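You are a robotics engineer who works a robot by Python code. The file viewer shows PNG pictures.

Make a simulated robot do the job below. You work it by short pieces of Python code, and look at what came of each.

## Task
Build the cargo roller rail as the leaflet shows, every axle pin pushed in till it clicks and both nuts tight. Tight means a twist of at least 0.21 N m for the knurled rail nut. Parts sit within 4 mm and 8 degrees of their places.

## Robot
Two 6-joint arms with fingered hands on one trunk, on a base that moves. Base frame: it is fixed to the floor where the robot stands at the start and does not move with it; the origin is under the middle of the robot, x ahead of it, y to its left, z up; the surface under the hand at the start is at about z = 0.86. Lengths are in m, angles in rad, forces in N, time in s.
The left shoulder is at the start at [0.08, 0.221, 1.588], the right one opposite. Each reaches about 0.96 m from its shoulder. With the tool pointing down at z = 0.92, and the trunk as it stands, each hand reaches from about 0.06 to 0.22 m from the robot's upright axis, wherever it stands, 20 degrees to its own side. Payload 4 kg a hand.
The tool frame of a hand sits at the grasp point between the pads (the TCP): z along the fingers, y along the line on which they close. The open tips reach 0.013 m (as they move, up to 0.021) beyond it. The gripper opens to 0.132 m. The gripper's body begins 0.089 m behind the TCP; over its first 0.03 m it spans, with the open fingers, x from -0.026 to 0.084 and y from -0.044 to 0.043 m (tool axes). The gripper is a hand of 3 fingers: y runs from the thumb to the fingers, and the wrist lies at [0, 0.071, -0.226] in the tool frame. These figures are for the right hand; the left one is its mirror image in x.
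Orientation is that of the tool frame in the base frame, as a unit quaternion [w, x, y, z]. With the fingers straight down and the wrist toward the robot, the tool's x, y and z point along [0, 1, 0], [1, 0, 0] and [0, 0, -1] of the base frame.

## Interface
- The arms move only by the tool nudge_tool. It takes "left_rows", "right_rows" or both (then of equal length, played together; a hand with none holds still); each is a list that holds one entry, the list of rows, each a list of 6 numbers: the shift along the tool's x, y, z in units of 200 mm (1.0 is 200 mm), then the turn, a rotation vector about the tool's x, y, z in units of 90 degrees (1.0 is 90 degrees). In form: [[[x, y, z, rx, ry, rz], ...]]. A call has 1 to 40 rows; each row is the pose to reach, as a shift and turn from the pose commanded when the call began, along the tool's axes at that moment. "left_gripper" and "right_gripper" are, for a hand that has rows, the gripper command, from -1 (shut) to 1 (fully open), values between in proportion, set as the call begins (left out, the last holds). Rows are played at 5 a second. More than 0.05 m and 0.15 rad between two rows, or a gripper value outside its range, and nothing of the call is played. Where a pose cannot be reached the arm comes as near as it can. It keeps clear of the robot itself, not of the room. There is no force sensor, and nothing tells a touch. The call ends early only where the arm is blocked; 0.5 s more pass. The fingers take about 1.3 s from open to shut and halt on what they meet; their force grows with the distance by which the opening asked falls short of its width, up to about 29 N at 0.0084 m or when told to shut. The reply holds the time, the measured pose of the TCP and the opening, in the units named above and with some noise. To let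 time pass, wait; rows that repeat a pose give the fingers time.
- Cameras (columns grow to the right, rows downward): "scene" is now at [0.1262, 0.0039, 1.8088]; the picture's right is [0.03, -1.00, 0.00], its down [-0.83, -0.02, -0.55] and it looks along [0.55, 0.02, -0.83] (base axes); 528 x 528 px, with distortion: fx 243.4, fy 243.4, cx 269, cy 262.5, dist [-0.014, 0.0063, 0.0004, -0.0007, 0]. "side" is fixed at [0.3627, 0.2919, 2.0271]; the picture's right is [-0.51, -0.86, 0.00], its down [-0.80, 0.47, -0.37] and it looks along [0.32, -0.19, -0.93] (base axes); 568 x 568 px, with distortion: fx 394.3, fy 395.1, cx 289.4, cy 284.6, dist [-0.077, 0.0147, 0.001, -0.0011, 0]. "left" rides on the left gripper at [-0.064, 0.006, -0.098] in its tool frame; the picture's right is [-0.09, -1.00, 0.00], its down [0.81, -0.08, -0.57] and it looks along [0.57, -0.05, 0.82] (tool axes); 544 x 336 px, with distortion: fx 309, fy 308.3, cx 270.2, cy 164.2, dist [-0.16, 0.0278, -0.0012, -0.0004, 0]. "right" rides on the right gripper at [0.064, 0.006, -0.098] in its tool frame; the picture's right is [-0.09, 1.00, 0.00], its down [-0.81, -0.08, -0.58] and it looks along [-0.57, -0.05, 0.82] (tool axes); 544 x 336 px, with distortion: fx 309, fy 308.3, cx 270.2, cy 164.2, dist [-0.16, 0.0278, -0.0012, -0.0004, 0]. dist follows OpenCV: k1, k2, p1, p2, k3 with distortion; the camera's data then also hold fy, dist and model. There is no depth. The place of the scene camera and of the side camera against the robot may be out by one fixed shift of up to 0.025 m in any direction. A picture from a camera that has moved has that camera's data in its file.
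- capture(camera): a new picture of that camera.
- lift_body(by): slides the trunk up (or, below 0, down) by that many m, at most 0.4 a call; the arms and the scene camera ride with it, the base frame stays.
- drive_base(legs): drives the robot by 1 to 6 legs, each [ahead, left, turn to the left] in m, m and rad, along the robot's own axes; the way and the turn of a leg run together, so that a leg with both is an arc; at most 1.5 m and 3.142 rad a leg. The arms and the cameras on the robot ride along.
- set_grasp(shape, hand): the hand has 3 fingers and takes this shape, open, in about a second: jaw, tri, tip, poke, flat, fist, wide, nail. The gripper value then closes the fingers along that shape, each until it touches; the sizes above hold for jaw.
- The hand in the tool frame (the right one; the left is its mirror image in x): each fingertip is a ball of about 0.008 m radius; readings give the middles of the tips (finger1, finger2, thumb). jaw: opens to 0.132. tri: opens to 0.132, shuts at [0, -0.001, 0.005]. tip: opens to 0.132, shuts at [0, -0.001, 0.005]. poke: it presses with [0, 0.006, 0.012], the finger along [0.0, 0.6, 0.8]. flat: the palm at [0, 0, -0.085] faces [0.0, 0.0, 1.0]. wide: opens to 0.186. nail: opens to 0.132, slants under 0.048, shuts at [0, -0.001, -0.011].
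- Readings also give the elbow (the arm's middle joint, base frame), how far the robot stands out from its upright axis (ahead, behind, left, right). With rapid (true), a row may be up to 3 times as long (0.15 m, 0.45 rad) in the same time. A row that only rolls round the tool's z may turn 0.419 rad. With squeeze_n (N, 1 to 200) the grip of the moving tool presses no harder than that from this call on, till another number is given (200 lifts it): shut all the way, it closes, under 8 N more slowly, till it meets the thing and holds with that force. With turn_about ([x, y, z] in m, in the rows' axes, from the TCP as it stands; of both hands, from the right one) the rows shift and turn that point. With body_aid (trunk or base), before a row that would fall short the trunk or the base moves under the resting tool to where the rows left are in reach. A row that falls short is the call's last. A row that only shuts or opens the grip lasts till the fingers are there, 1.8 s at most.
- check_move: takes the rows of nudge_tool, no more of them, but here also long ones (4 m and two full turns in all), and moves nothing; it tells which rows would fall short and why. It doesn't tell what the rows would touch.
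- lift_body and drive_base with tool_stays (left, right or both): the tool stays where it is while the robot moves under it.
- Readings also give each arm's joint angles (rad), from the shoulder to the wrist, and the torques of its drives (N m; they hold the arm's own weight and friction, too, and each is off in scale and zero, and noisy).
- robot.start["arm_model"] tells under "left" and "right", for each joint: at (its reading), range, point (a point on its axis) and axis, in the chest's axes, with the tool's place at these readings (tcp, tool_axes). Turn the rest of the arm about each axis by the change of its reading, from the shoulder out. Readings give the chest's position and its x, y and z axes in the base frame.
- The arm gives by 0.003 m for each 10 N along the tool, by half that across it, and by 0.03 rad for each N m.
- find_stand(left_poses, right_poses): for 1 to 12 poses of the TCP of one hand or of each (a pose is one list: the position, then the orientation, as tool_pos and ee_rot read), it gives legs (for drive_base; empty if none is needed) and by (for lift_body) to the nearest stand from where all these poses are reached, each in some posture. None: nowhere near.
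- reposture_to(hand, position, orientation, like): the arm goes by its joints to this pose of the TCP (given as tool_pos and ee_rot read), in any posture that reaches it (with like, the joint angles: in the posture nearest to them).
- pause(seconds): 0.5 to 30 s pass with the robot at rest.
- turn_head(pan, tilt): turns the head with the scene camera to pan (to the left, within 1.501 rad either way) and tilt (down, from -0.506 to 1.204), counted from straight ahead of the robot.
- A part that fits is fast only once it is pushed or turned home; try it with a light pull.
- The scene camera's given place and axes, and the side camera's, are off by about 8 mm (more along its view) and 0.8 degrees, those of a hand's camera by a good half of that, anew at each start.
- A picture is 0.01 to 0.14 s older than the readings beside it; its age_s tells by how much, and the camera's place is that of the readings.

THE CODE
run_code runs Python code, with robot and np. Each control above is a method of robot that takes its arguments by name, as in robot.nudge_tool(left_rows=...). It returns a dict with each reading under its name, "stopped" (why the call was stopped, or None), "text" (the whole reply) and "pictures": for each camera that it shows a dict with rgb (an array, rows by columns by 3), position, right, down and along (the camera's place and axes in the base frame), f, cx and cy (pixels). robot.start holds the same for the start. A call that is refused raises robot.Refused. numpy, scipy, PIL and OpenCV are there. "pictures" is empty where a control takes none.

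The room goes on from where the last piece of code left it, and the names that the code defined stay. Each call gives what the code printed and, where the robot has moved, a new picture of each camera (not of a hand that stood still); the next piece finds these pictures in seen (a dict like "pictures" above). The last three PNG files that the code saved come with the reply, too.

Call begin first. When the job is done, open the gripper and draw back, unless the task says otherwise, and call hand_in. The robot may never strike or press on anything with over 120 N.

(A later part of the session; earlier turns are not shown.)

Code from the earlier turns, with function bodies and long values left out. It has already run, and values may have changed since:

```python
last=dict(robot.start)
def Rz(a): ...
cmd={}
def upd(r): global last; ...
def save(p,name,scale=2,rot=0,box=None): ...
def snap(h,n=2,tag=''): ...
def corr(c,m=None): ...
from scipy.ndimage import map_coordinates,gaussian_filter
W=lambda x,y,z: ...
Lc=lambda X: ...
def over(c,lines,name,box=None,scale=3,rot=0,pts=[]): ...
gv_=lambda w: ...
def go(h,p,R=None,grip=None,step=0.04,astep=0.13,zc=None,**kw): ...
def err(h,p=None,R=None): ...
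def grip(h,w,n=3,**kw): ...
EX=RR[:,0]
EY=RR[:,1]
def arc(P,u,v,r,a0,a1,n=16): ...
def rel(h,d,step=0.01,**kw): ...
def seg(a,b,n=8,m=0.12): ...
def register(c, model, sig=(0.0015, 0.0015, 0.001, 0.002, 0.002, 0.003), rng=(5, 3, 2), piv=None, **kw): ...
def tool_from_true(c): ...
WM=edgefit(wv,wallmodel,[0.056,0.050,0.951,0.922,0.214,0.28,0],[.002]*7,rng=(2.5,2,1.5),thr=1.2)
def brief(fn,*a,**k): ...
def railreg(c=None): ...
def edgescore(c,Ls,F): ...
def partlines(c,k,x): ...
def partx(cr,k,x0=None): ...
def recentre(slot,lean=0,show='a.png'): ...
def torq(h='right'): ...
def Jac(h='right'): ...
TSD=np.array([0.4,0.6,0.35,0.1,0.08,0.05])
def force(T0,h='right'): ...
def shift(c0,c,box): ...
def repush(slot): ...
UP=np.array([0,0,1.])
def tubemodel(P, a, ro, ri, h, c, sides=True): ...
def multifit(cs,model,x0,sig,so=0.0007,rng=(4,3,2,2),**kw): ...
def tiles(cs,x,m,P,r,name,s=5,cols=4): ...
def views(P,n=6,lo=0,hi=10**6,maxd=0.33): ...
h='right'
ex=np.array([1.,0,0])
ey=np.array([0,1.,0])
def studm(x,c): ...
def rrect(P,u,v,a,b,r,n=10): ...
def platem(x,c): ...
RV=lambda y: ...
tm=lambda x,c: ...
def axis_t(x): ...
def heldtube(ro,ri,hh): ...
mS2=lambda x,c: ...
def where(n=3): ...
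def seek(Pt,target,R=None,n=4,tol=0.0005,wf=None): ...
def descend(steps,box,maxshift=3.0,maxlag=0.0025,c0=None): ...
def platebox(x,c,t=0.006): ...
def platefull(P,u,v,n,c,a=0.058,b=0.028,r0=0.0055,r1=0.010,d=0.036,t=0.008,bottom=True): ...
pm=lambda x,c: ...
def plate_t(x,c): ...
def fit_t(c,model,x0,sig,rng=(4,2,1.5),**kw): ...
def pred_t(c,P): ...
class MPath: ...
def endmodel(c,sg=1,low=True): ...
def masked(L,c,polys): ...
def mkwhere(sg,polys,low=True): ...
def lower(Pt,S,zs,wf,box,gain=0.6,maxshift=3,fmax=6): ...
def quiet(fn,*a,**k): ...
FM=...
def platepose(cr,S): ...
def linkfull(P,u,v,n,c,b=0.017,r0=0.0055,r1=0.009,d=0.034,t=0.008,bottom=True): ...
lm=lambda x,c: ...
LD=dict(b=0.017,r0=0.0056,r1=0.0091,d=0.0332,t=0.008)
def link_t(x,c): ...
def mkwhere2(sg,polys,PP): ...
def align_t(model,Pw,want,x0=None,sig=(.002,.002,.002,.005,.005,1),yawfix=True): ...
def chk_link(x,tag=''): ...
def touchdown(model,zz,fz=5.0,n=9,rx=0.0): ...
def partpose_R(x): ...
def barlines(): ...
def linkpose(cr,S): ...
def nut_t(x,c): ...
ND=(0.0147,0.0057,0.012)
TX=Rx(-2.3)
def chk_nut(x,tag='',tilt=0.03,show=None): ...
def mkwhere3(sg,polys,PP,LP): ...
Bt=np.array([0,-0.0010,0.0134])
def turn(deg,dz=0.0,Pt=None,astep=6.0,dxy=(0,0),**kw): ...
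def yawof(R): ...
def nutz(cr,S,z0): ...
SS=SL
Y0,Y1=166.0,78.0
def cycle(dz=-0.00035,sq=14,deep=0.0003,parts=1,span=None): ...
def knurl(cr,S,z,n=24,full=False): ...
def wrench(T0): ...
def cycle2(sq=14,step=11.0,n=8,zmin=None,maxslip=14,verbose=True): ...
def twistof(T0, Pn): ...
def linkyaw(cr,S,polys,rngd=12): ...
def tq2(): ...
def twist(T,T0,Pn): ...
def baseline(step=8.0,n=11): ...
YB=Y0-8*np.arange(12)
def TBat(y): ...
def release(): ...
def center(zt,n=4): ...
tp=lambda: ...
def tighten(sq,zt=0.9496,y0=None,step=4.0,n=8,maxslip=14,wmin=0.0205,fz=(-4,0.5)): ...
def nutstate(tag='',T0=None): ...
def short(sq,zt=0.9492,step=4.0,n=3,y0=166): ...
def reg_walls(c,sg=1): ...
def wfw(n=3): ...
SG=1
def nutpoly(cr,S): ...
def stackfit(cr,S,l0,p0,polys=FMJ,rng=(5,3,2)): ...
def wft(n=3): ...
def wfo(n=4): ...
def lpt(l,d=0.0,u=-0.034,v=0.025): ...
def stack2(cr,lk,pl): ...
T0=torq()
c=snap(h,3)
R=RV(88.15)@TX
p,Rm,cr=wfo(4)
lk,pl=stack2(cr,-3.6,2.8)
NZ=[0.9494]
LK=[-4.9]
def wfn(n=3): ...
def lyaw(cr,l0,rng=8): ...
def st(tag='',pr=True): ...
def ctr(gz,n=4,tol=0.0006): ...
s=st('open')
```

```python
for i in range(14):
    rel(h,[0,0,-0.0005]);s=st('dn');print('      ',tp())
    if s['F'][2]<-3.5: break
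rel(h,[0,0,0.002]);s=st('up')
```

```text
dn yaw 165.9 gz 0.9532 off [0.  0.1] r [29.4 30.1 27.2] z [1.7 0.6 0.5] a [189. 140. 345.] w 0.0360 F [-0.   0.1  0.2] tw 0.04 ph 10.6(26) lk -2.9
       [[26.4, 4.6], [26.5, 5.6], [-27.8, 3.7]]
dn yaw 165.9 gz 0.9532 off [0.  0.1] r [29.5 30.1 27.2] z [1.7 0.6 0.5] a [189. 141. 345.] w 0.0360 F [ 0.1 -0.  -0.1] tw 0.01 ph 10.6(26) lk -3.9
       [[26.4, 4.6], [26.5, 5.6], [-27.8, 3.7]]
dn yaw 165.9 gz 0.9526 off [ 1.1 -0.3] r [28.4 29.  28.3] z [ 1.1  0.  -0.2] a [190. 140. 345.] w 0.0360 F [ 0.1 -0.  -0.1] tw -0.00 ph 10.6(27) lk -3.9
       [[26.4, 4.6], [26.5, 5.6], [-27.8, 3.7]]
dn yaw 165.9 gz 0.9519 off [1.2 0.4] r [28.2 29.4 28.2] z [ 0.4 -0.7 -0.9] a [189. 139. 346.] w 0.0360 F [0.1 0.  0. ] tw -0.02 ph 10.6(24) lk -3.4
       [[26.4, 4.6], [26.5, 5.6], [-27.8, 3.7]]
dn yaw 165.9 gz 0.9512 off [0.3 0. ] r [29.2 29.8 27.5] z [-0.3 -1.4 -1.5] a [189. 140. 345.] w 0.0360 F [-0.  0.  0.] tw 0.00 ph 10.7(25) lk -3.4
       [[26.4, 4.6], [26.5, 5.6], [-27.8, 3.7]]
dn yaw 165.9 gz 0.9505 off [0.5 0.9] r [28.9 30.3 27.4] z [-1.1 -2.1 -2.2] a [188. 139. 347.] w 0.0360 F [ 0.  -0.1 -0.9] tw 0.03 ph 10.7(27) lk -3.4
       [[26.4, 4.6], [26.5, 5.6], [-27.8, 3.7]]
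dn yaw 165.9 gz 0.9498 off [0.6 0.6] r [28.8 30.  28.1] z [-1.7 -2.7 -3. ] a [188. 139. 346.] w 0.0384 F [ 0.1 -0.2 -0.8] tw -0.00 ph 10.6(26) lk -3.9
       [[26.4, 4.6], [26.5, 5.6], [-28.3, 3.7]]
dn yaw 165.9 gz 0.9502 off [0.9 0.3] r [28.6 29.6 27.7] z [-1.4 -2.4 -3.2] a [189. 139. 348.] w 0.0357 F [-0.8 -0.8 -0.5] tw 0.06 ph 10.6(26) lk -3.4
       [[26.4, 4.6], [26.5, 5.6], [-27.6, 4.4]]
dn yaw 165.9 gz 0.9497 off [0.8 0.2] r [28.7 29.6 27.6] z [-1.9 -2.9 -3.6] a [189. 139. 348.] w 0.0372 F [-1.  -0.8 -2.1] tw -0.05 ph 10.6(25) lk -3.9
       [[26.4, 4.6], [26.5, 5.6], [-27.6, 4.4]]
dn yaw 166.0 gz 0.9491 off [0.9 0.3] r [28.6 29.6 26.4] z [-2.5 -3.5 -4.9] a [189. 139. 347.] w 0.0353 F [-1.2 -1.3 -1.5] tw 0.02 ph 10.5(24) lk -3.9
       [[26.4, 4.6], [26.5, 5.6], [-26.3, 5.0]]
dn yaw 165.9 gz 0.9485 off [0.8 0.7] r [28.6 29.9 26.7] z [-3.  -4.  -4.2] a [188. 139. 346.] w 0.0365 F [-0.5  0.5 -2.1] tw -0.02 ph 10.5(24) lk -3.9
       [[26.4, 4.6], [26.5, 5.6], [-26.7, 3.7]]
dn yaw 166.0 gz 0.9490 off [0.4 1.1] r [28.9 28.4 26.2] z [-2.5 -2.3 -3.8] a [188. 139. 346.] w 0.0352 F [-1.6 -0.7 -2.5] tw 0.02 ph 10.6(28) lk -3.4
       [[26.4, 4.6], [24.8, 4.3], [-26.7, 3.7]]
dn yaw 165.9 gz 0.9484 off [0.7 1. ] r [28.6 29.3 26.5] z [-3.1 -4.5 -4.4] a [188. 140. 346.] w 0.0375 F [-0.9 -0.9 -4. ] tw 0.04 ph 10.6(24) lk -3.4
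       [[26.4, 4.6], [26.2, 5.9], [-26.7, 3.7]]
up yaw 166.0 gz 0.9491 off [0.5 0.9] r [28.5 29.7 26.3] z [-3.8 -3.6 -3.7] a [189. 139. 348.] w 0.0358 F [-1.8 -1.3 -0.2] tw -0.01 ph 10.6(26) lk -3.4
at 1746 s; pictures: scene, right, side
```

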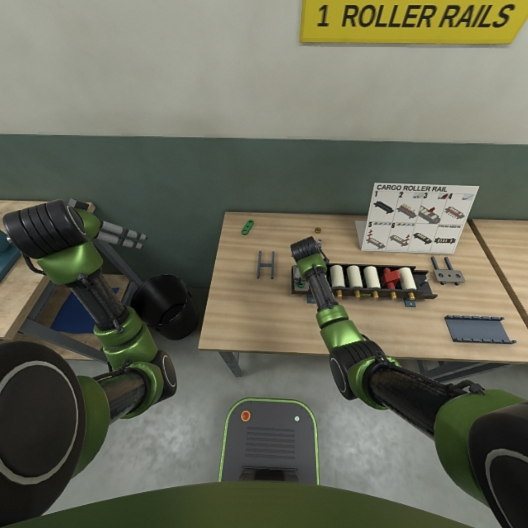

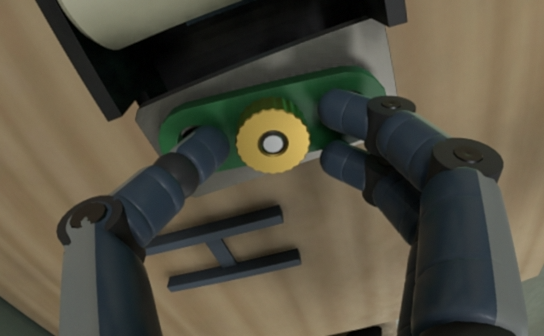

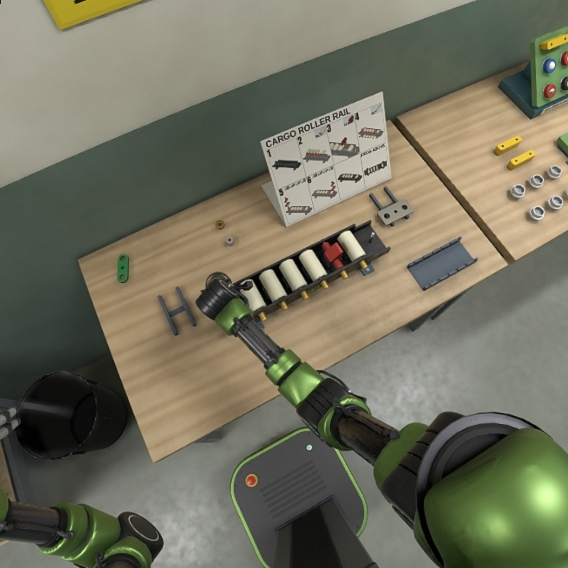

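```python
rel(h,[0,0,0.005]);s=ctr(0.9545);s=ctr(0.9516);s=st('open')
grip(h,0.0,5,squeeze_n=4);s=st('4N ');cs=[s['cr']]
for k in range(5):
    turn(-5);s=st('turn');cs.append(s['cr'])
    if s['r'].min()<17: break
tiles(cs,None,None,None,None,None) if 0 else None
save(cs[0],'a.png',4,box=(150,60,400,220));save(cs[-1],'b.png',4,box=(150,60,400,220))
```

```text
open yaw 165.9 gz 0.9520 off [-0.1 -0.2] r [29.6 29.5 25.9] z [ 0.1 -0.7 -0.8] a [191. 141. 346.] w 0.0374 F [ 0.1  0.1 -0. ] tw 0.03 ph 10.6(27) lk -3.4
4N  yaw 165.9 gz 0.9520 off [-0.1 -0.1] r [22.2 22.3 22.3] z [-1.  -0.3 -0.6] a [200. 131. 343.] w 0.0242 F [ 0.5 -0.2 -0. ] tw 0.02 ph 10.8(26) lk -3.9
turn yaw 161.4 gz 0.9520 off [ 0.3 -0.2] r [21.8 21.6 22.8] z [-0.9 -1.1 -0.6] a [197. 129. 339.] w 0.0235 F [2.2 0.  0.4] tw -0.02 ph 10.6(24) lk -3.9
turn yaw 156.2 gz 0.9523 off [ 0.2 -0.1] r [21.8 21.9 22.6] z [-0.6 -1.4 -0.3] a [191. 122. 334.] w 0.0235 F [1.6 1.8 0.4] tw -0.01 ph 10.2(18) lk -4.4
turn yaw 151.0 gz 0.9521 off [ 0.2 -0. ] r [21.9 22.1 22.5] z [-0.9 -1.7 -0.4] a [186. 117. 329.] w 0.0227 F [ 2.6  0.9 -1.2] tw -0.11 ph 10.5(17) lk -4.9
turn yaw 146.0 gz 0.9518 off [0.4 0.2] r [21.7 21.8 21.5] z [-1.4 -0.2 -0.4] a [180. 110. 326.] w 0.0235 F [ 1.5 -0.  -0.5] tw -0.06 ph 10.1(16) lk -4.4
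turn yaw 141.1 gz 0.9523 off [ 0.  -0.2] r [22.  21.5 21.5] z [-0.7  0.3 -0.1] a [176. 106. 320.] w 0.0234 F [ 1.3 -0.4  0.2] tw -0.01 ph 10.3(13) lk -4.4
at 1759 s; pictures: scene, right, side, a.png, b.png
```

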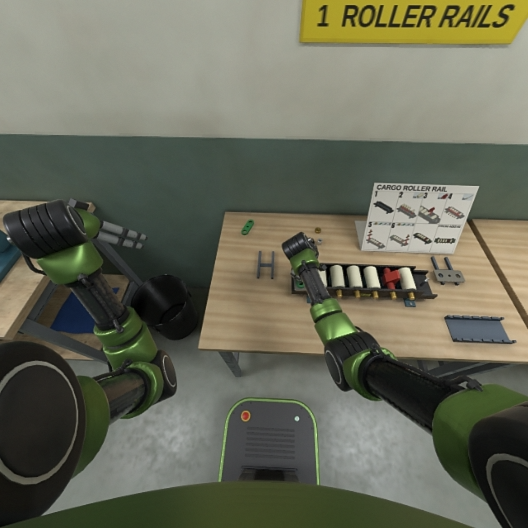

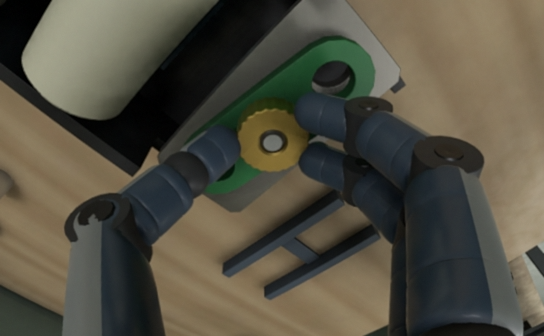

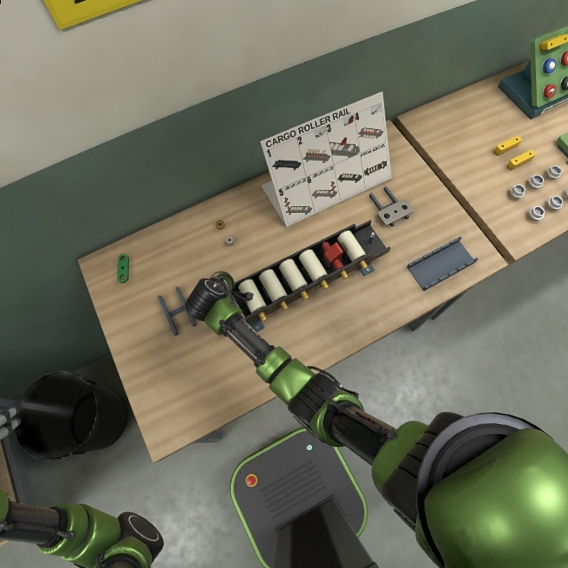

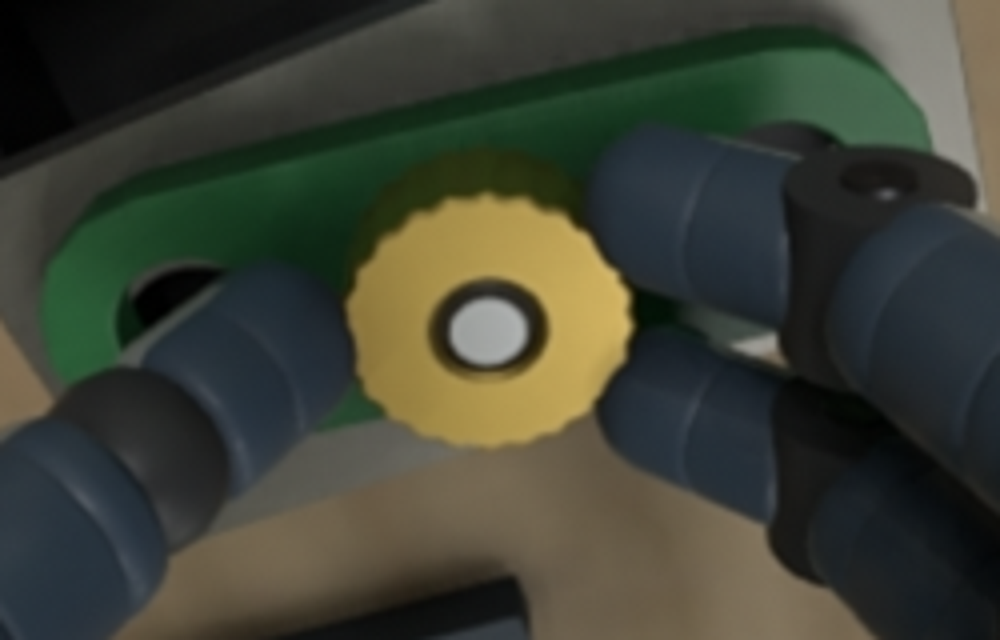

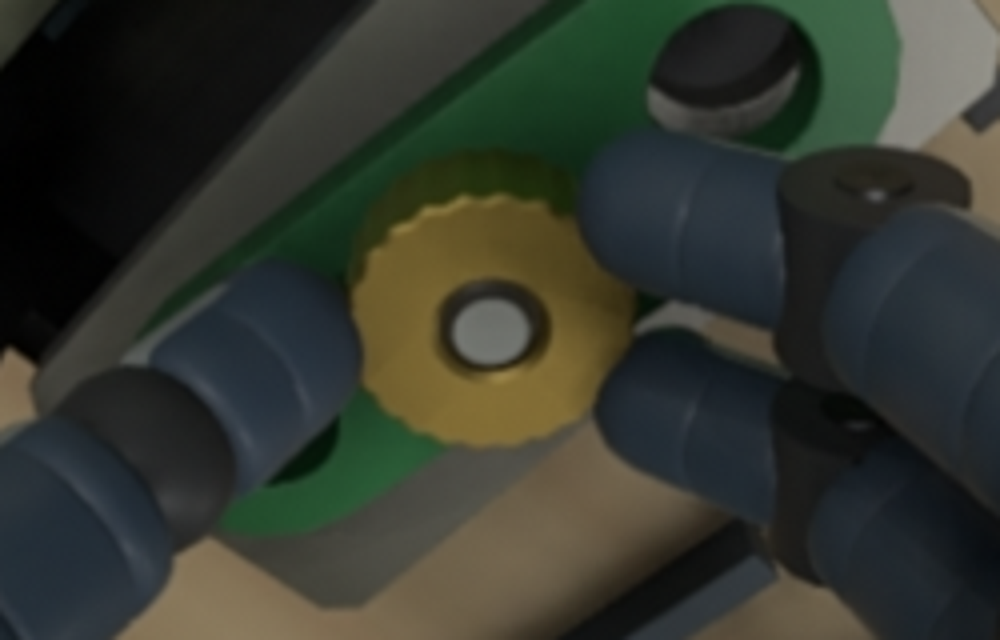

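```python
def off(dz=0.006,w=0.036):
    go(h,cmd[h][0]+[0,0,0.002],grip=gv_(0.030),step=0.002,squeeze_n=200);go(h,cmd[h][0]+[0,0,dz-0.002],grip=gv_(w),step=0.004)
def back(y=166):
    turn(y+3-yawof(cmd[h][1]),astep=8);turn(-3)
off();back();s=st('open');s=ctr(0.964);s=st('open')
grip(h,0.016,4,squeeze_n=200);s=st('w16 ');print(np.round(np.array(last['right_fingertips'])*1000,1).tolist())
save(s['cr'],'a.png',4,box=(150,60,400,220))
for k in range(8):
    rel(h,[0,0,-0.002],step=0.002);s=st('dn  ')
    if s['F'][2]<-14: break
print(np.round(np.array(last['right_fingertips'])*1000,1).tolist())
save(s['cr'],'b.png',4,box=(150,60,400,220))
```

```text
open yaw 166.3 gz 0.9580 off [0.7 0.3] r [28.3 27.7 27.2] z [5.6 5.6 5.1] a [192. 140. 346.] w 0.0358 F [ 0.3 -0.  -0.6] tw 0.03 ph 10.3(28) lk -3.9
open yaw 166.3 gz 0.9642 off [ 0.2 -0.5] r [28.9 27.5 27. ] z [11.8 11.7 11.3] a [193. 142. 344.] w 0.0358 F [ 0.2  0.  -0.2] tw 0.01 ph 10.3(29) lk -3.9
w16  yaw 166.3 gz 0.9642 off [ 0.2 -0.5] r [20.  20.4 16.9] z [11.  11.6 11.3] a [203. 130. 347.] w 0.0165 F [ 0.3 -0.1 -0.6] tw 0.02 ph 10.3(22) lk -3.9
[[11.4, 15.7, 5.8], [-12.6, 16.1, 5.3], [-0.7, -17.2, 4.3]]
dn   yaw 166.3 gz 0.9618 off [ 0.4 -0.2] r [19.7 20.5 17. ] z [8.6 9.2 8.8] a [202. 129. 348.] w 0.0165 F [ 0.3  0.  -0.6] tw 0.07 ph 10.0(18) lk -3.9
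dn   yaw 166.3 gz 0.9602 off [ 0.3 -0.5] r [20.  20.4 16.9] z [7.  7.6 7.3] a [203. 130. 347.] w 0.0175 F [-0.9 -0.4 -2.7] tw 0.01 ph 10.1(20) lk -3.9
dn   yaw 166.3 gz 0.9600 off [ 0.9 -0.4] r [19.4 20.1 17.1] z [6.7 7.4 7. ] a [203. 128. 347.] w 0.0153 F [-1.4  0.2 -6. ] tw 0.07 ph 10.1(18) lk -4.4
dn   yaw 166.3 gz 0.9588 off [ 1.1 -0.1] r [19.1 20.3 17.2] z [5.5 6.1 5.8] a [203. 127. 348.] w 0.0158 F [-1.   0.5 -8. ] tw 0.12 ph 10.5(17) lk -3.9
dn   yaw 166.3 gz 0.9585 off [ 1.7 -0.3] r [18.6 19.7 17.9] z [5.2 5.8 5.5] a [204. 126. 348.] w 0.0154 F [ -1.1   0.5 -10.2] tw 0.07 ph 10.5(17) lk -3.9
dn   yaw 166.3 gz 0.9572 off [ 1.9 -0.2] r [18.4 19.7 20.1] z [3.8 4.5 3.1] a [204. 126. 347.] w 0.0166 F [ -1.9   0.1 -12.7] tw 0.03 ph 10.0(24) lk -3.9
dn   yaw 166.3 gz 0.9570 off [ 2.3 -0.2] r [18.7 19.4 19.3] z [4.4 4.3 4. ] a [204. 125. 345.] w 0.0174 F [ -0.7   0.8 -16.6] tw -0.02 ph 10.0(25) lk -3.9
[[11.7, 16.4, 5.1], [-12.6, 16.1, 5.3], [0.8, -17.8, 4.5]]
at 1777 s; pictures: scene, right, side, a.png, b.png
```

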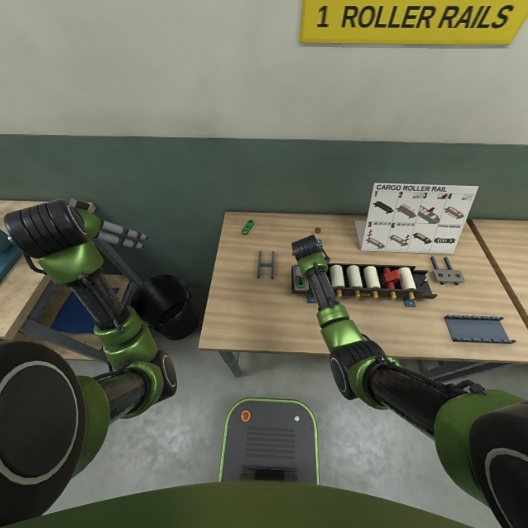

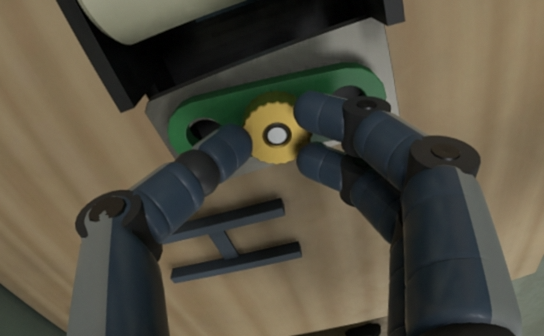

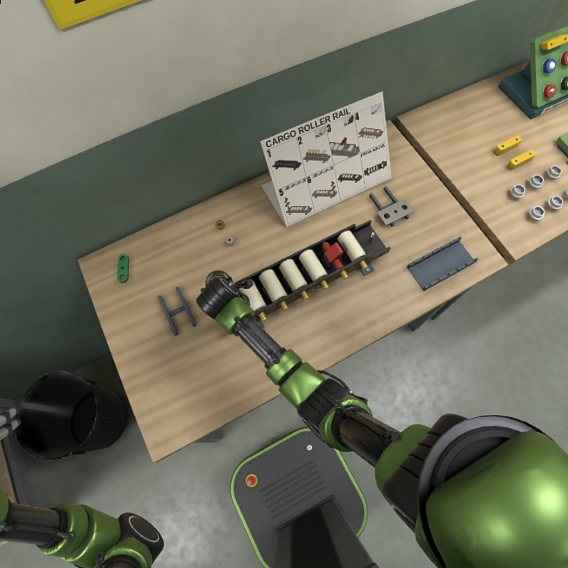

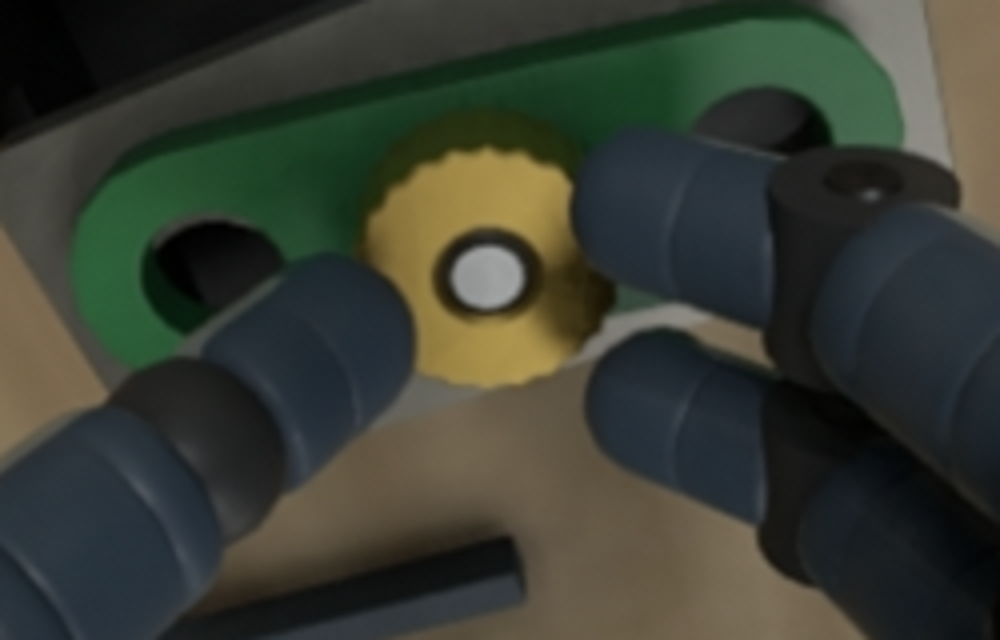

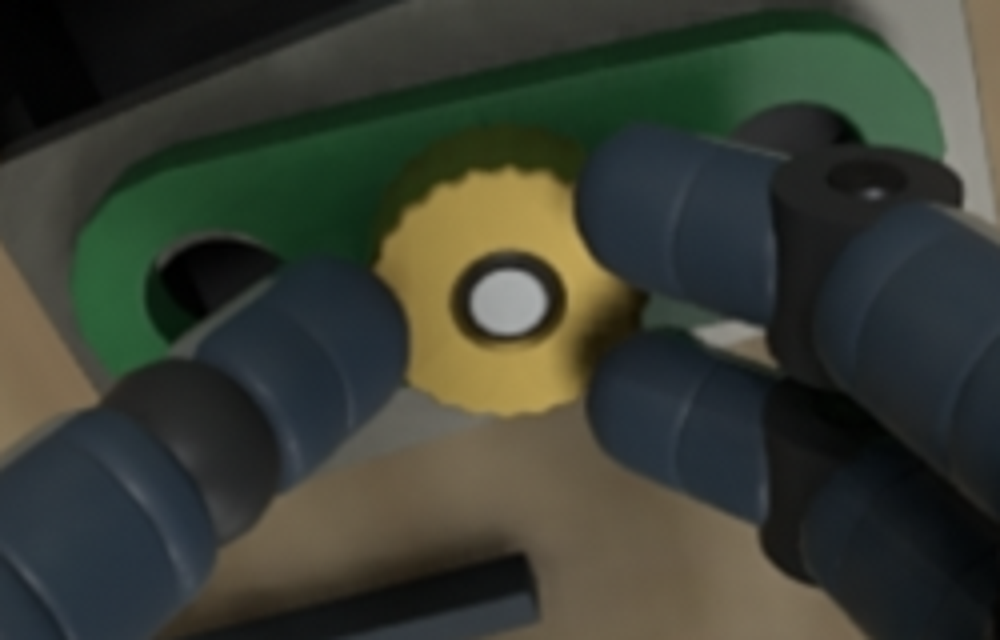

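```python
cs=[]
for k in range(4):
    turn(-4);s=st('turn');cs.append(s['cr'])
    if s['z'].min()<0.5: break
for k in range(3):
    if s['z'].min()<1.5 or s['F'][2]<-27: break
    rel(h,[0,0,-0.002],step=0.002);s=st('dn  ')
for k in range(4):
    if s['z'].min()<0.5: break
    turn(-4);s=st('turn');cs.append(s['cr'])
save(s['cr'],'b.png',4,box=(150,60,400,220))
```

```text
turn yaw 162.3 gz 0.9570 off [ 2.6 -0.2] r [18.  19.9 17.9] z [4.1 2.7 4.3] a [200. 122. 345.] w 0.0158 F [ -0.4   1.4 -16. ] tw -0.06 ph 8.8(18) lk -3.9
turn yaw 158.4 gz 0.9579 off [ 2.3 -0.5] r [18.6 19.2 17.8] z [4.  5.3 5.1] a [198. 117. 341.] w 0.0157 F [ -0.2   1.8 -15.6] tw -0.14 ph 5.4(17) lk -4.4
turn yaw 154.2 gz 0.9570 off [ 2.8 -0.3] r [18.  19.4 18. ] z [4.8 4.2 4.3] a [194. 111. 338.] w 0.0162 F [  0.4   1.3 -15.6] tw -0.08 ph 1.9(14) lk -4.4
turn yaw 150.4 gz 0.9568 off [ 2.8 -0.8] r [18.  19.1 18.2] z [4.7 4.1 4.1] a [192. 108. 333.] w 0.0163 F [ -0.1   1.3 -15.5] tw -0.15 ph 0.3(13) lk -4.4
dn   yaw 150.3 gz 0.9570 off [ 2.8 -0.9] r [17.9 19.  18.3] z [4.9 4.4 4.2] a [192. 107. 333.] w 0.0163 F [  0.1   1.6 -19.3] tw -0.08 ph 0.6(14) lk -4.4
dn   yaw 150.2 gz 0.9568 off [ 2.9 -0.9] r [17.9 19.  18.3] z [4.7 4.2 4. ] a [192. 107. 333.] w 0.0157 F [  1.8   1.6 -23.6] tw -0.12 ph 0.7(14) lk -4.4
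dn   yaw 150.2 gz 0.9562 off [ 2.9 -0.5] r [18.1 19.3 18.2] z [3.2 3.6 3.4] a [188. 107. 334.] w 0.0167 F [  2.7   2.1 -27.8] tw -0.08 ph 13.8(12) lk -4.4
turn yaw 146.4 gz 0.9561 off [ 2.9 -0.7] r [17.5 19.4 19.8] z [3.6 3.4 4. ] a [183. 103. 328.] w 0.0165 F [  4.4   2.3 -28.2] tw -0.15 ph 10.8(10) lk -4.4
turn yaw 142.1 gz 0.9566 off [ 2.7 -1.1] r [17.6 19.2 19.5] z [4.1 3.9 3.5] a [180.  99. 326.] w 0.0162 F [  3.    4.4 -26.2] tw -0.12 ph 7.5(12) lk -4.4
turn yaw 138.3 gz 0.9560 off [ 2.8 -1. ] r [17.5 19.5 20.1] z [3.5 3.2 2.2] a [175.  95. 321.] w 0.0149 F [  2.6   5.3 -26.8] tw -0.21 ph 4.5(12) lk -4.4
turn yaw 134.3 gz 0.9558 off [ 2.6 -1.5] r [17.5 19.2 18.5] z [3.4 2.9 2.9] a [172.  91. 317.] w 0.0162 F [  3.3   5.9 -28.3] tw -0.19 ph 1.8(11) lk -4.4
at 1790 s; pictures: scene, right, side, b.png
```

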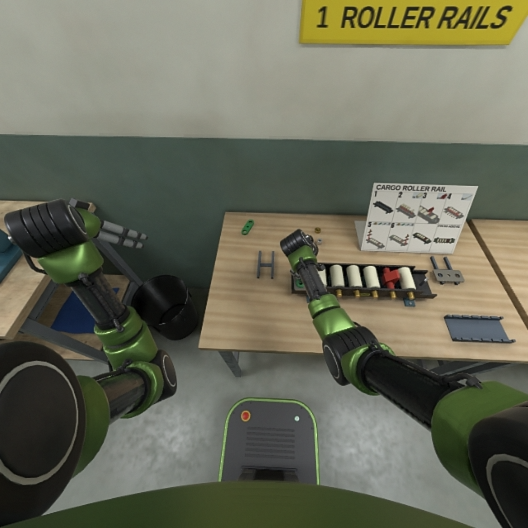

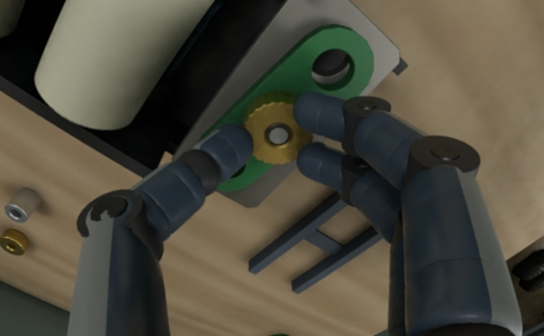

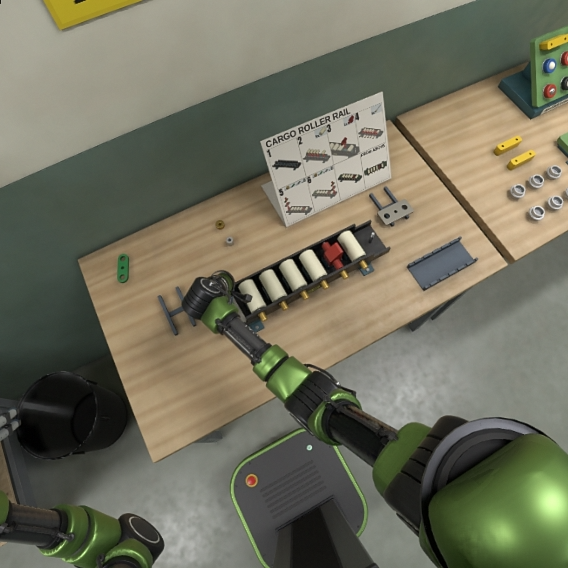

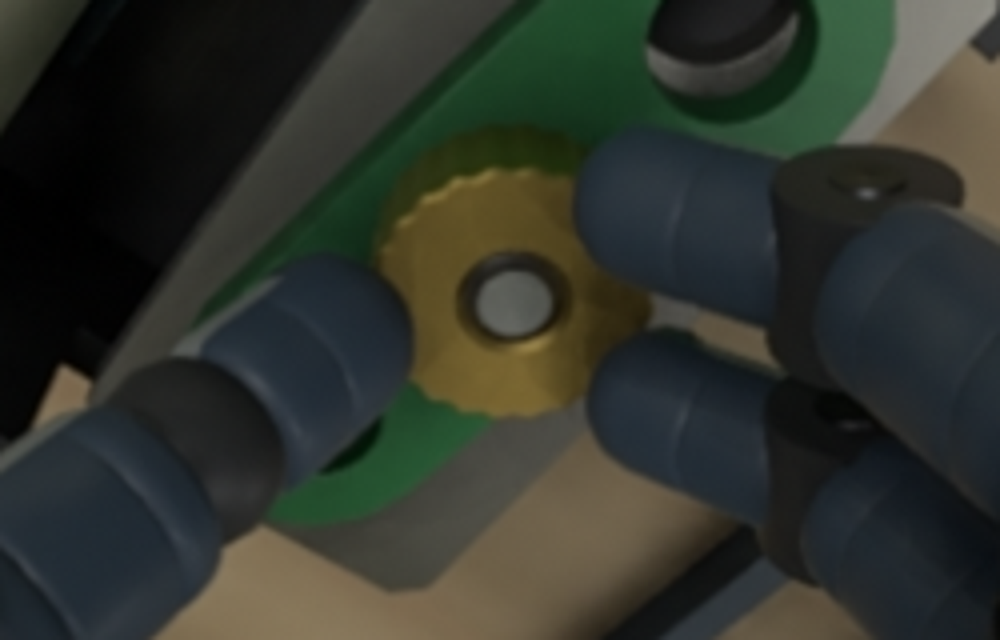

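```python
def wturn(s,n,step=4.0,Fz=-28,ymin=80):
    tot=0;slips=[]
    for k in range(n):
        if yawof(cmd[h][1])-step<ymin-0.5 or s['z'].min()<0.3: break
        p,Rm=tool_from_true(s['cr']);Pt=Rm.T@(np.r_[SS[:2],NZ[0]]-p)
        dz=np.clip(0.0003*(Fz-s['F'][2]),-0.002,0.002)*(abs(Fz-s['F'][2])>2)
        turn(-step,dz=dz,Pt=Pt,dxy=-0.00008*np.clip(s['F'][:2],-8,8));s2=st('turn')
        d=(s2['ph']-s['ph']+step/2+7.5)%15-7.5-step/2;tot+=d;slips.append(d);s=s2
        if len(slips)>=3 and sum(slips[-3:])>-0.25*step*3: print('slipping');break
    print('nut turned %.1f'%tot);return s,tot
s,t=wturn(s,13)
save(s['cr'],'b.png',4,box=(150,60,400,220))
```

```text
turn yaw 130.5 gz 0.9558 off [ 2.1 -1.9] r [17.8 18.4 18.5] z [3.3 3.5 2.9] a [169.  88. 311.] w 0.0168 F [  5.1   4.8 -29. ] tw -0.10 ph 0.5(16) lk -4.4
turn yaw 126.5 gz 0.9557 off [ 1.2 -2.2] r [18.5 19.  19.1] z [3.4 3.3 2.8] a [166.  88. 307.] w 0.0167 F [  3.7   2.6 -27. ] tw -0.18 ph 13.7(14) lk -4.4
turn yaw 122.2 gz 0.9558 off [ 0.5 -2.5] r [18.5 18.7 19.8] z [3.1 3.3 2.2] a [167.  85. 299.] w 0.0150 F [  4.5   3.1 -29. ] tw -0.21 ph 12.3(12) lk -4.4
turn yaw 118.4 gz 0.9557 off [ 0.5 -3. ] r [18.7 18.3 19.2] z [3.  3.4 3.9] a [162.  81. 295.] w 0.0166 F [  2.7   2.3 -26.6] tw -0.24 ph 9.1(13) lk -4.4
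turn yaw 114.5 gz 0.9559 off [ 0.  -3.1] r [18.6 18.1 19.2] z [3.5 3.6 4.1] a [163.  78. 290.] w 0.0163 F [  3.1   1.5 -27. ] tw -0.24 ph 7.6(15) lk -4.4
turn yaw 110.7 gz 0.9563 off [-0.1 -2.7] r [18.6 18.7 19.9] z [3.7 3.8 3.4] a [158.  75. 289.] w 0.0155 F [  3.9   2.9 -28.7] tw -0.25 ph 5.7(14) lk -4.4
turn yaw 106.8 gz 0.9564 off [-0.3 -3. ] r [19.  18.9 19.6] z [3.5 4.6 3.9] a [149.  70. 282.] w 0.0164 F [  0.6   1.9 -26.4] tw -0.23 ph 2.9(14) lk -4.4
turn yaw 102.6 gz 0.9563 off [-0.1 -3. ] r [19.8 19.1 19.7] z [3.9 4.6 3.8] a [142.  65. 279.] w 0.0159 F [  1.    1.2 -26.4] tw -0.26 ph 0.5(13) lk -4.4
turn yaw 98.6 gz 0.9565 off [-0.2 -2.8] r [19.3 18.6 19.6] z [3.8 3.5 4. ] a [140.  63. 275.] w 0.0162 F [ -1.5   1.2 -26.1] tw -0.34 ph 0.6(13) lk -4.4
turn yaw 94.6 gz 0.9561 off [ 0.  -2.8] r [18.9 18.9 19.6] z [3.6 3.2 3.6] a [136.  57. 273.] w 0.0163 F [ -1.5   1.9 -26.9] tw -0.30 ph 13.2(15) lk -4.4
turn yaw 90.7 gz 0.9563 off [-0.3 -3. ] r [18.8 18.6 19.9] z [3.9 3.3 3.7] a [132.  53. 269.] w 0.0163 F [ -2.    0.2 -26.8] tw -0.33 ph 9.9(14) lk -4.4
turn yaw 86.6 gz 0.9569 off [-0.3 -2.9] r [18.8 18.8 19.8] z [4.5 4.  4.2] a [128.  49. 265.] w 0.0157 F [ -1.3   0.2 -26.2] tw -0.34 ph 7.2(14) lk -4.4
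turn yaw 82.8 gz 0.9567 off [-0.6 -3. ] r [18.7 18.6 20. ] z [4.2 3.8 4. ] a [124.  45. 261.] w 0.0158 F [ -1.3   0.1 -26.9] tw -0.34 ph 4.0(14) lk -3.9
nut turned -27.8
at 1806 s; pictures: scene, right, side, b.png
```

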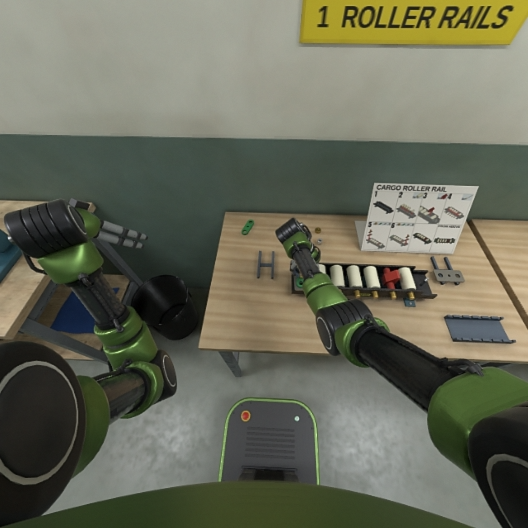

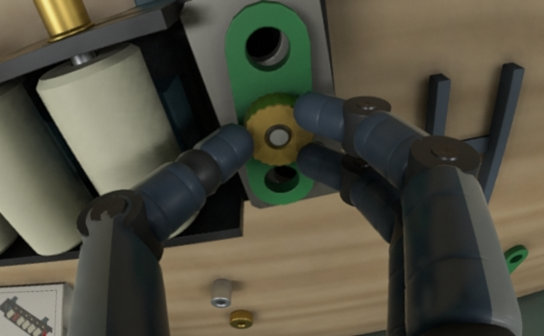

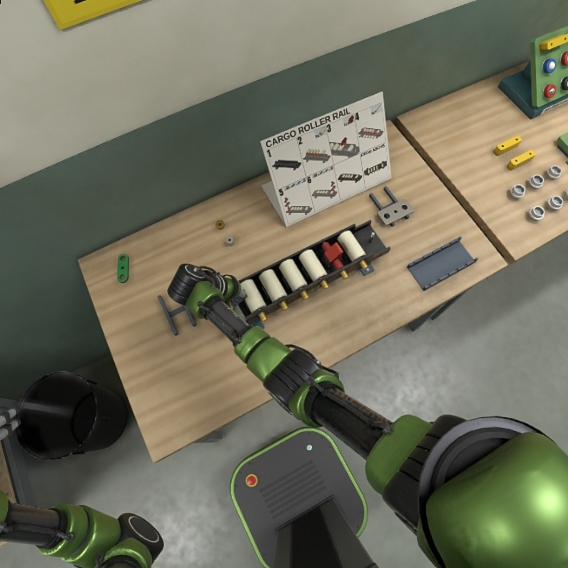

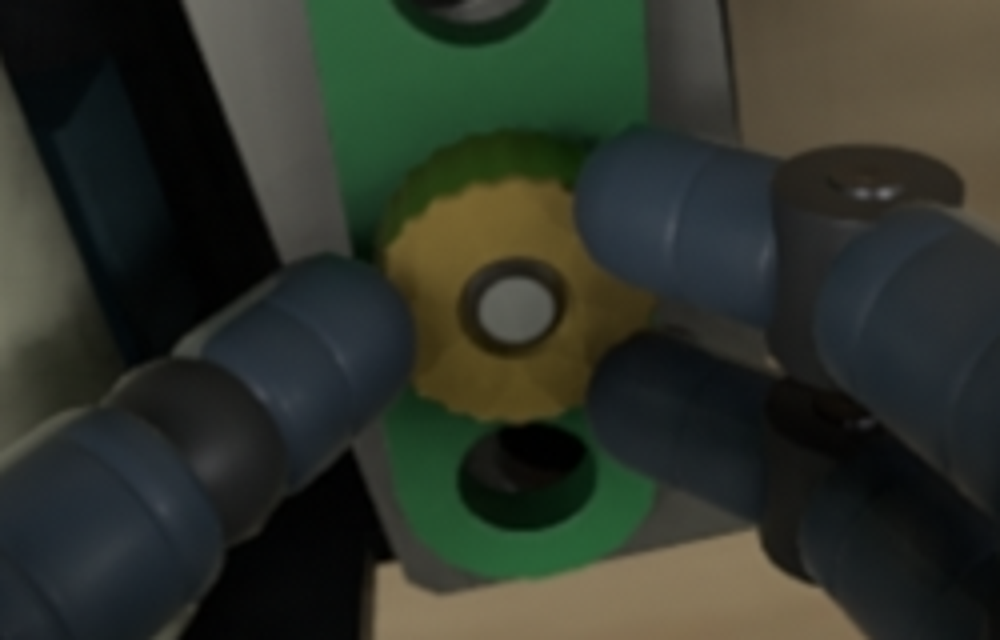

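```python
zc=cmd[h][0].copy()
rel(h,[0,0,0.018],step=0.004);s=st('up  ')
turn(3);turn(-3);s=st('up  ')
go(h,zc,step=0.003);s=st('dn  ');s=st('dn  ');s=st('dn  ')
s,t=wturn(s,2,step=2.0,ymin=77)
```

```text
up   yaw 82.2 gz 0.9604 off [-1.1 -1.8] r [18.9 17.1 15.4] z [7.9 7.7 9.3] a [126.  43. 260.] w 0.0139 F [-7.8 -4.2  3.2] tw -0.06 ph 4.8(13) lk -3.9
up   yaw 82.0 gz 0.9621 off [-4.1 -3. ] r [20.2 16.7 19.9] z [9.8 9.6 9.3] a [131.  51. 251.] w 0.0160 F [-0.8 -0.8 -0.7] tw -0.01 ph 5.0(12) lk -3.9
dn   yaw 82.4 gz 0.9597 off [-3.7 -0.2] r [22.1 14.9 18.8] z [7.4 8.7 6.8] a [126.  48. 250.] w 0.0157 F [  8.8  -3.5 -35.7] tw -0.02 ph 4.6(10) lk -3.4
dn   yaw 82.4 gz 0.9602 off [-3.7 -0.6] r [21.8 14.6 17.9] z [8.  8.8 7.2] a [127.  49. 249.] w 0.0154 F [  9.3  -3.1 -35.8] tw 0.01 ph 4.8(9) lk -3.9
dn   yaw 82.4 gz 0.9605 off [-3.9 -1. ] r [21.5 14.2 18.4] z [8.3 9.1 7.4] a [128.  48. 249.] w 0.0165 F [  9.   -2.2 -35.3] tw 0.00 ph 5.0(10) lk -3.9
turn yaw 80.2 gz 0.9605 off [-4.5 -2. ] r [20.9 13.7 19.7] z [8.4 8.9 7.9] a [129.  45. 248.] w 0.0169 F [  7.9  -0.1 -31.9] tw -0.07 ph 5.4(11) lk -3.4
turn yaw 78.4 gz 0.9606 off [-4.9 -2.3] r [20.8 14.3 20.2] z [8.4 9.6 7.9] a [129.  47. 245.] w 0.0170 F [  8.1   0.3 -30.1] tw -0.09 ph 4.4(12) lk -3.4
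nut turned -0.6
at 1818 s; pictures: scene, right, side
```

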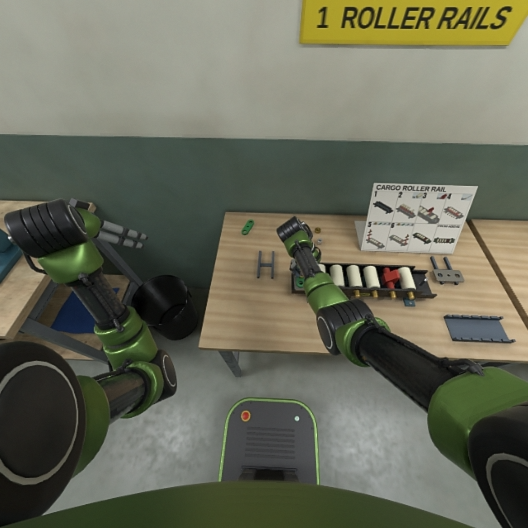

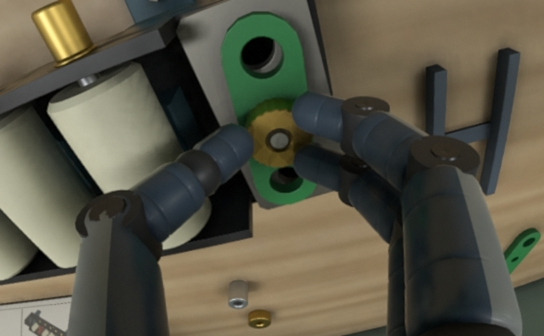

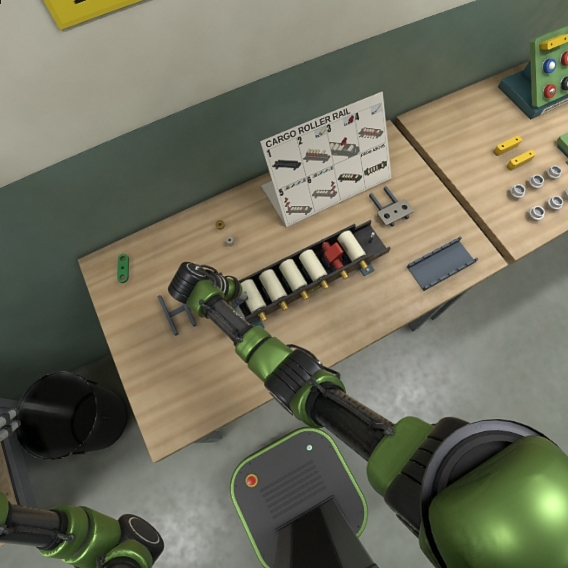

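```python
def wedge(y=166,Fz=-28,w=0.016):
    if st(pr=False)['F'][2]<-3: rel(h,[0,0,0.022],step=0.005)
    back(y);grip(h,w,2,squeeze_n=200)
    for i in range(4):
        s=st(pr=False);p,Rm=tool_from_true(s['cr']);Bw=p+Rm@(Bt+[-0.0003,0.0026,0]);e=np.r_[SS[:2],NZ[0]+0.0125-0.012]-Bw
        if np.linalg.norm(e[:2])<0.0006 and abs(e[2])<0.001: break
        go(h,cmd[h][0]+0.8*e,step=0.004)
    s=st('over')
    for k in range(12):
        rel(h,np.r_[-0.00008*np.clip(s['F'][:2],-8,8),-0.002],step=0.003);s=st(pr=False)
        if s['F'][2]<Fz+2 or s['z'].min()<1: break
    return st('down')
s=wedge();s,t=wturn(s,8)
```

```text
over yaw 166.2 gz 0.9618 off [ 2.2 -0.9] r [18.6 18.1 18.7] z [9.5 8.5 9.3] a [206. 128. 345.] w 0.0173 F [ 0.2 -0.  -0.3] tw 0.00 ph 4.5(20) lk -3.9
down yaw 166.2 gz 0.9556 off [ 3.  -1.2] r [18.6 18.3 19.7] z [3.5 2.7 3.9] a [207. 129. 345.] w 0.0202 F [  4.6   2.  -26.8] tw 0.08 ph 4.5(22) lk -3.9
turn yaw 162.4 gz 0.9555 off [ 2.8 -1.8] r [18.9 18.1 19.7] z [4.2 2.6 3.8] a [206. 126. 340.] w 0.0203 F [  4.    2.7 -25.5] tw -0.12 ph 4.2(17) lk -3.9
turn yaw 158.4 gz 0.9549 off [ 2.  -2.3] r [18.8 18.2 20.2] z [3.9 3.5 3.3] a [204. 122. 334.] w 0.0206 F [  3.8   3.9 -26.4] tw -0.19 ph 4.8(19) lk -3.9
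turn yaw 154.6 gz 0.9545 off [ 1.3 -2.9] r [19.4 19.  21.3] z [3.6 3.2 1.8] a [201. 122. 329.] w 0.0208 F [  4.4   3.3 -27.1] tw -0.24 ph 4.2(18) lk -4.4
slipping
nut turned -0.2
at 1842 s; pictures: scene, right, side
```

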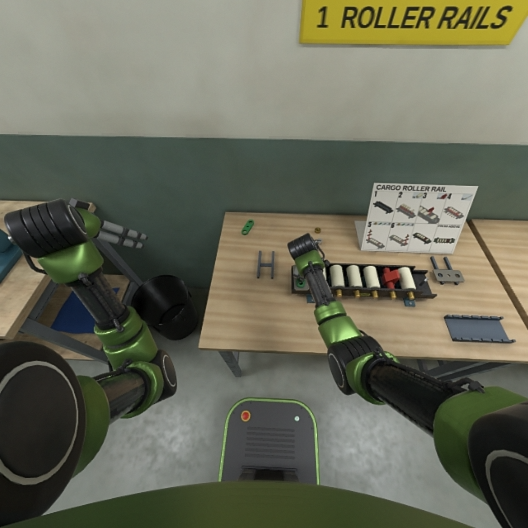

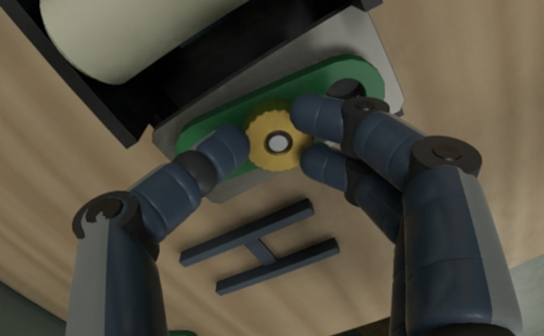

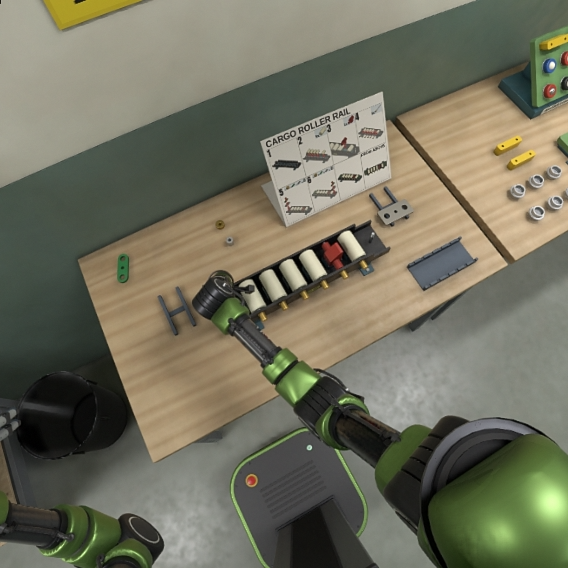

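```python
s,t=wturn(s,3);s,t=wturn(s,3)
save(s['cr'],'b.png',4,box=(150,60,400,220))
```

```text
turn yaw 150.2 gz 0.9538 off [ 0.6 -3.1] r [18.9 19.1 20.8] z [3.3 2.4 1.2] a [200. 119. 324.] w 0.0211 F [  4.    2.9 -25.4] tw -0.24 ph 4.0(16) lk -4.9
turn yaw 145.5 gz 0.9479 off [-3.  -9.4] r [22.8 18.1 19.1] z [-2.1 -4.6 -0.8] a [221. 137. 293.] w 0.0207 F [  7.5  13.  -19.4] tw 0.21 ph 1.0(14) lk -2.4
nut turned -3.3
nut turned 0.0
at 1845 s; pictures: scene, right, left, side, b.png
```

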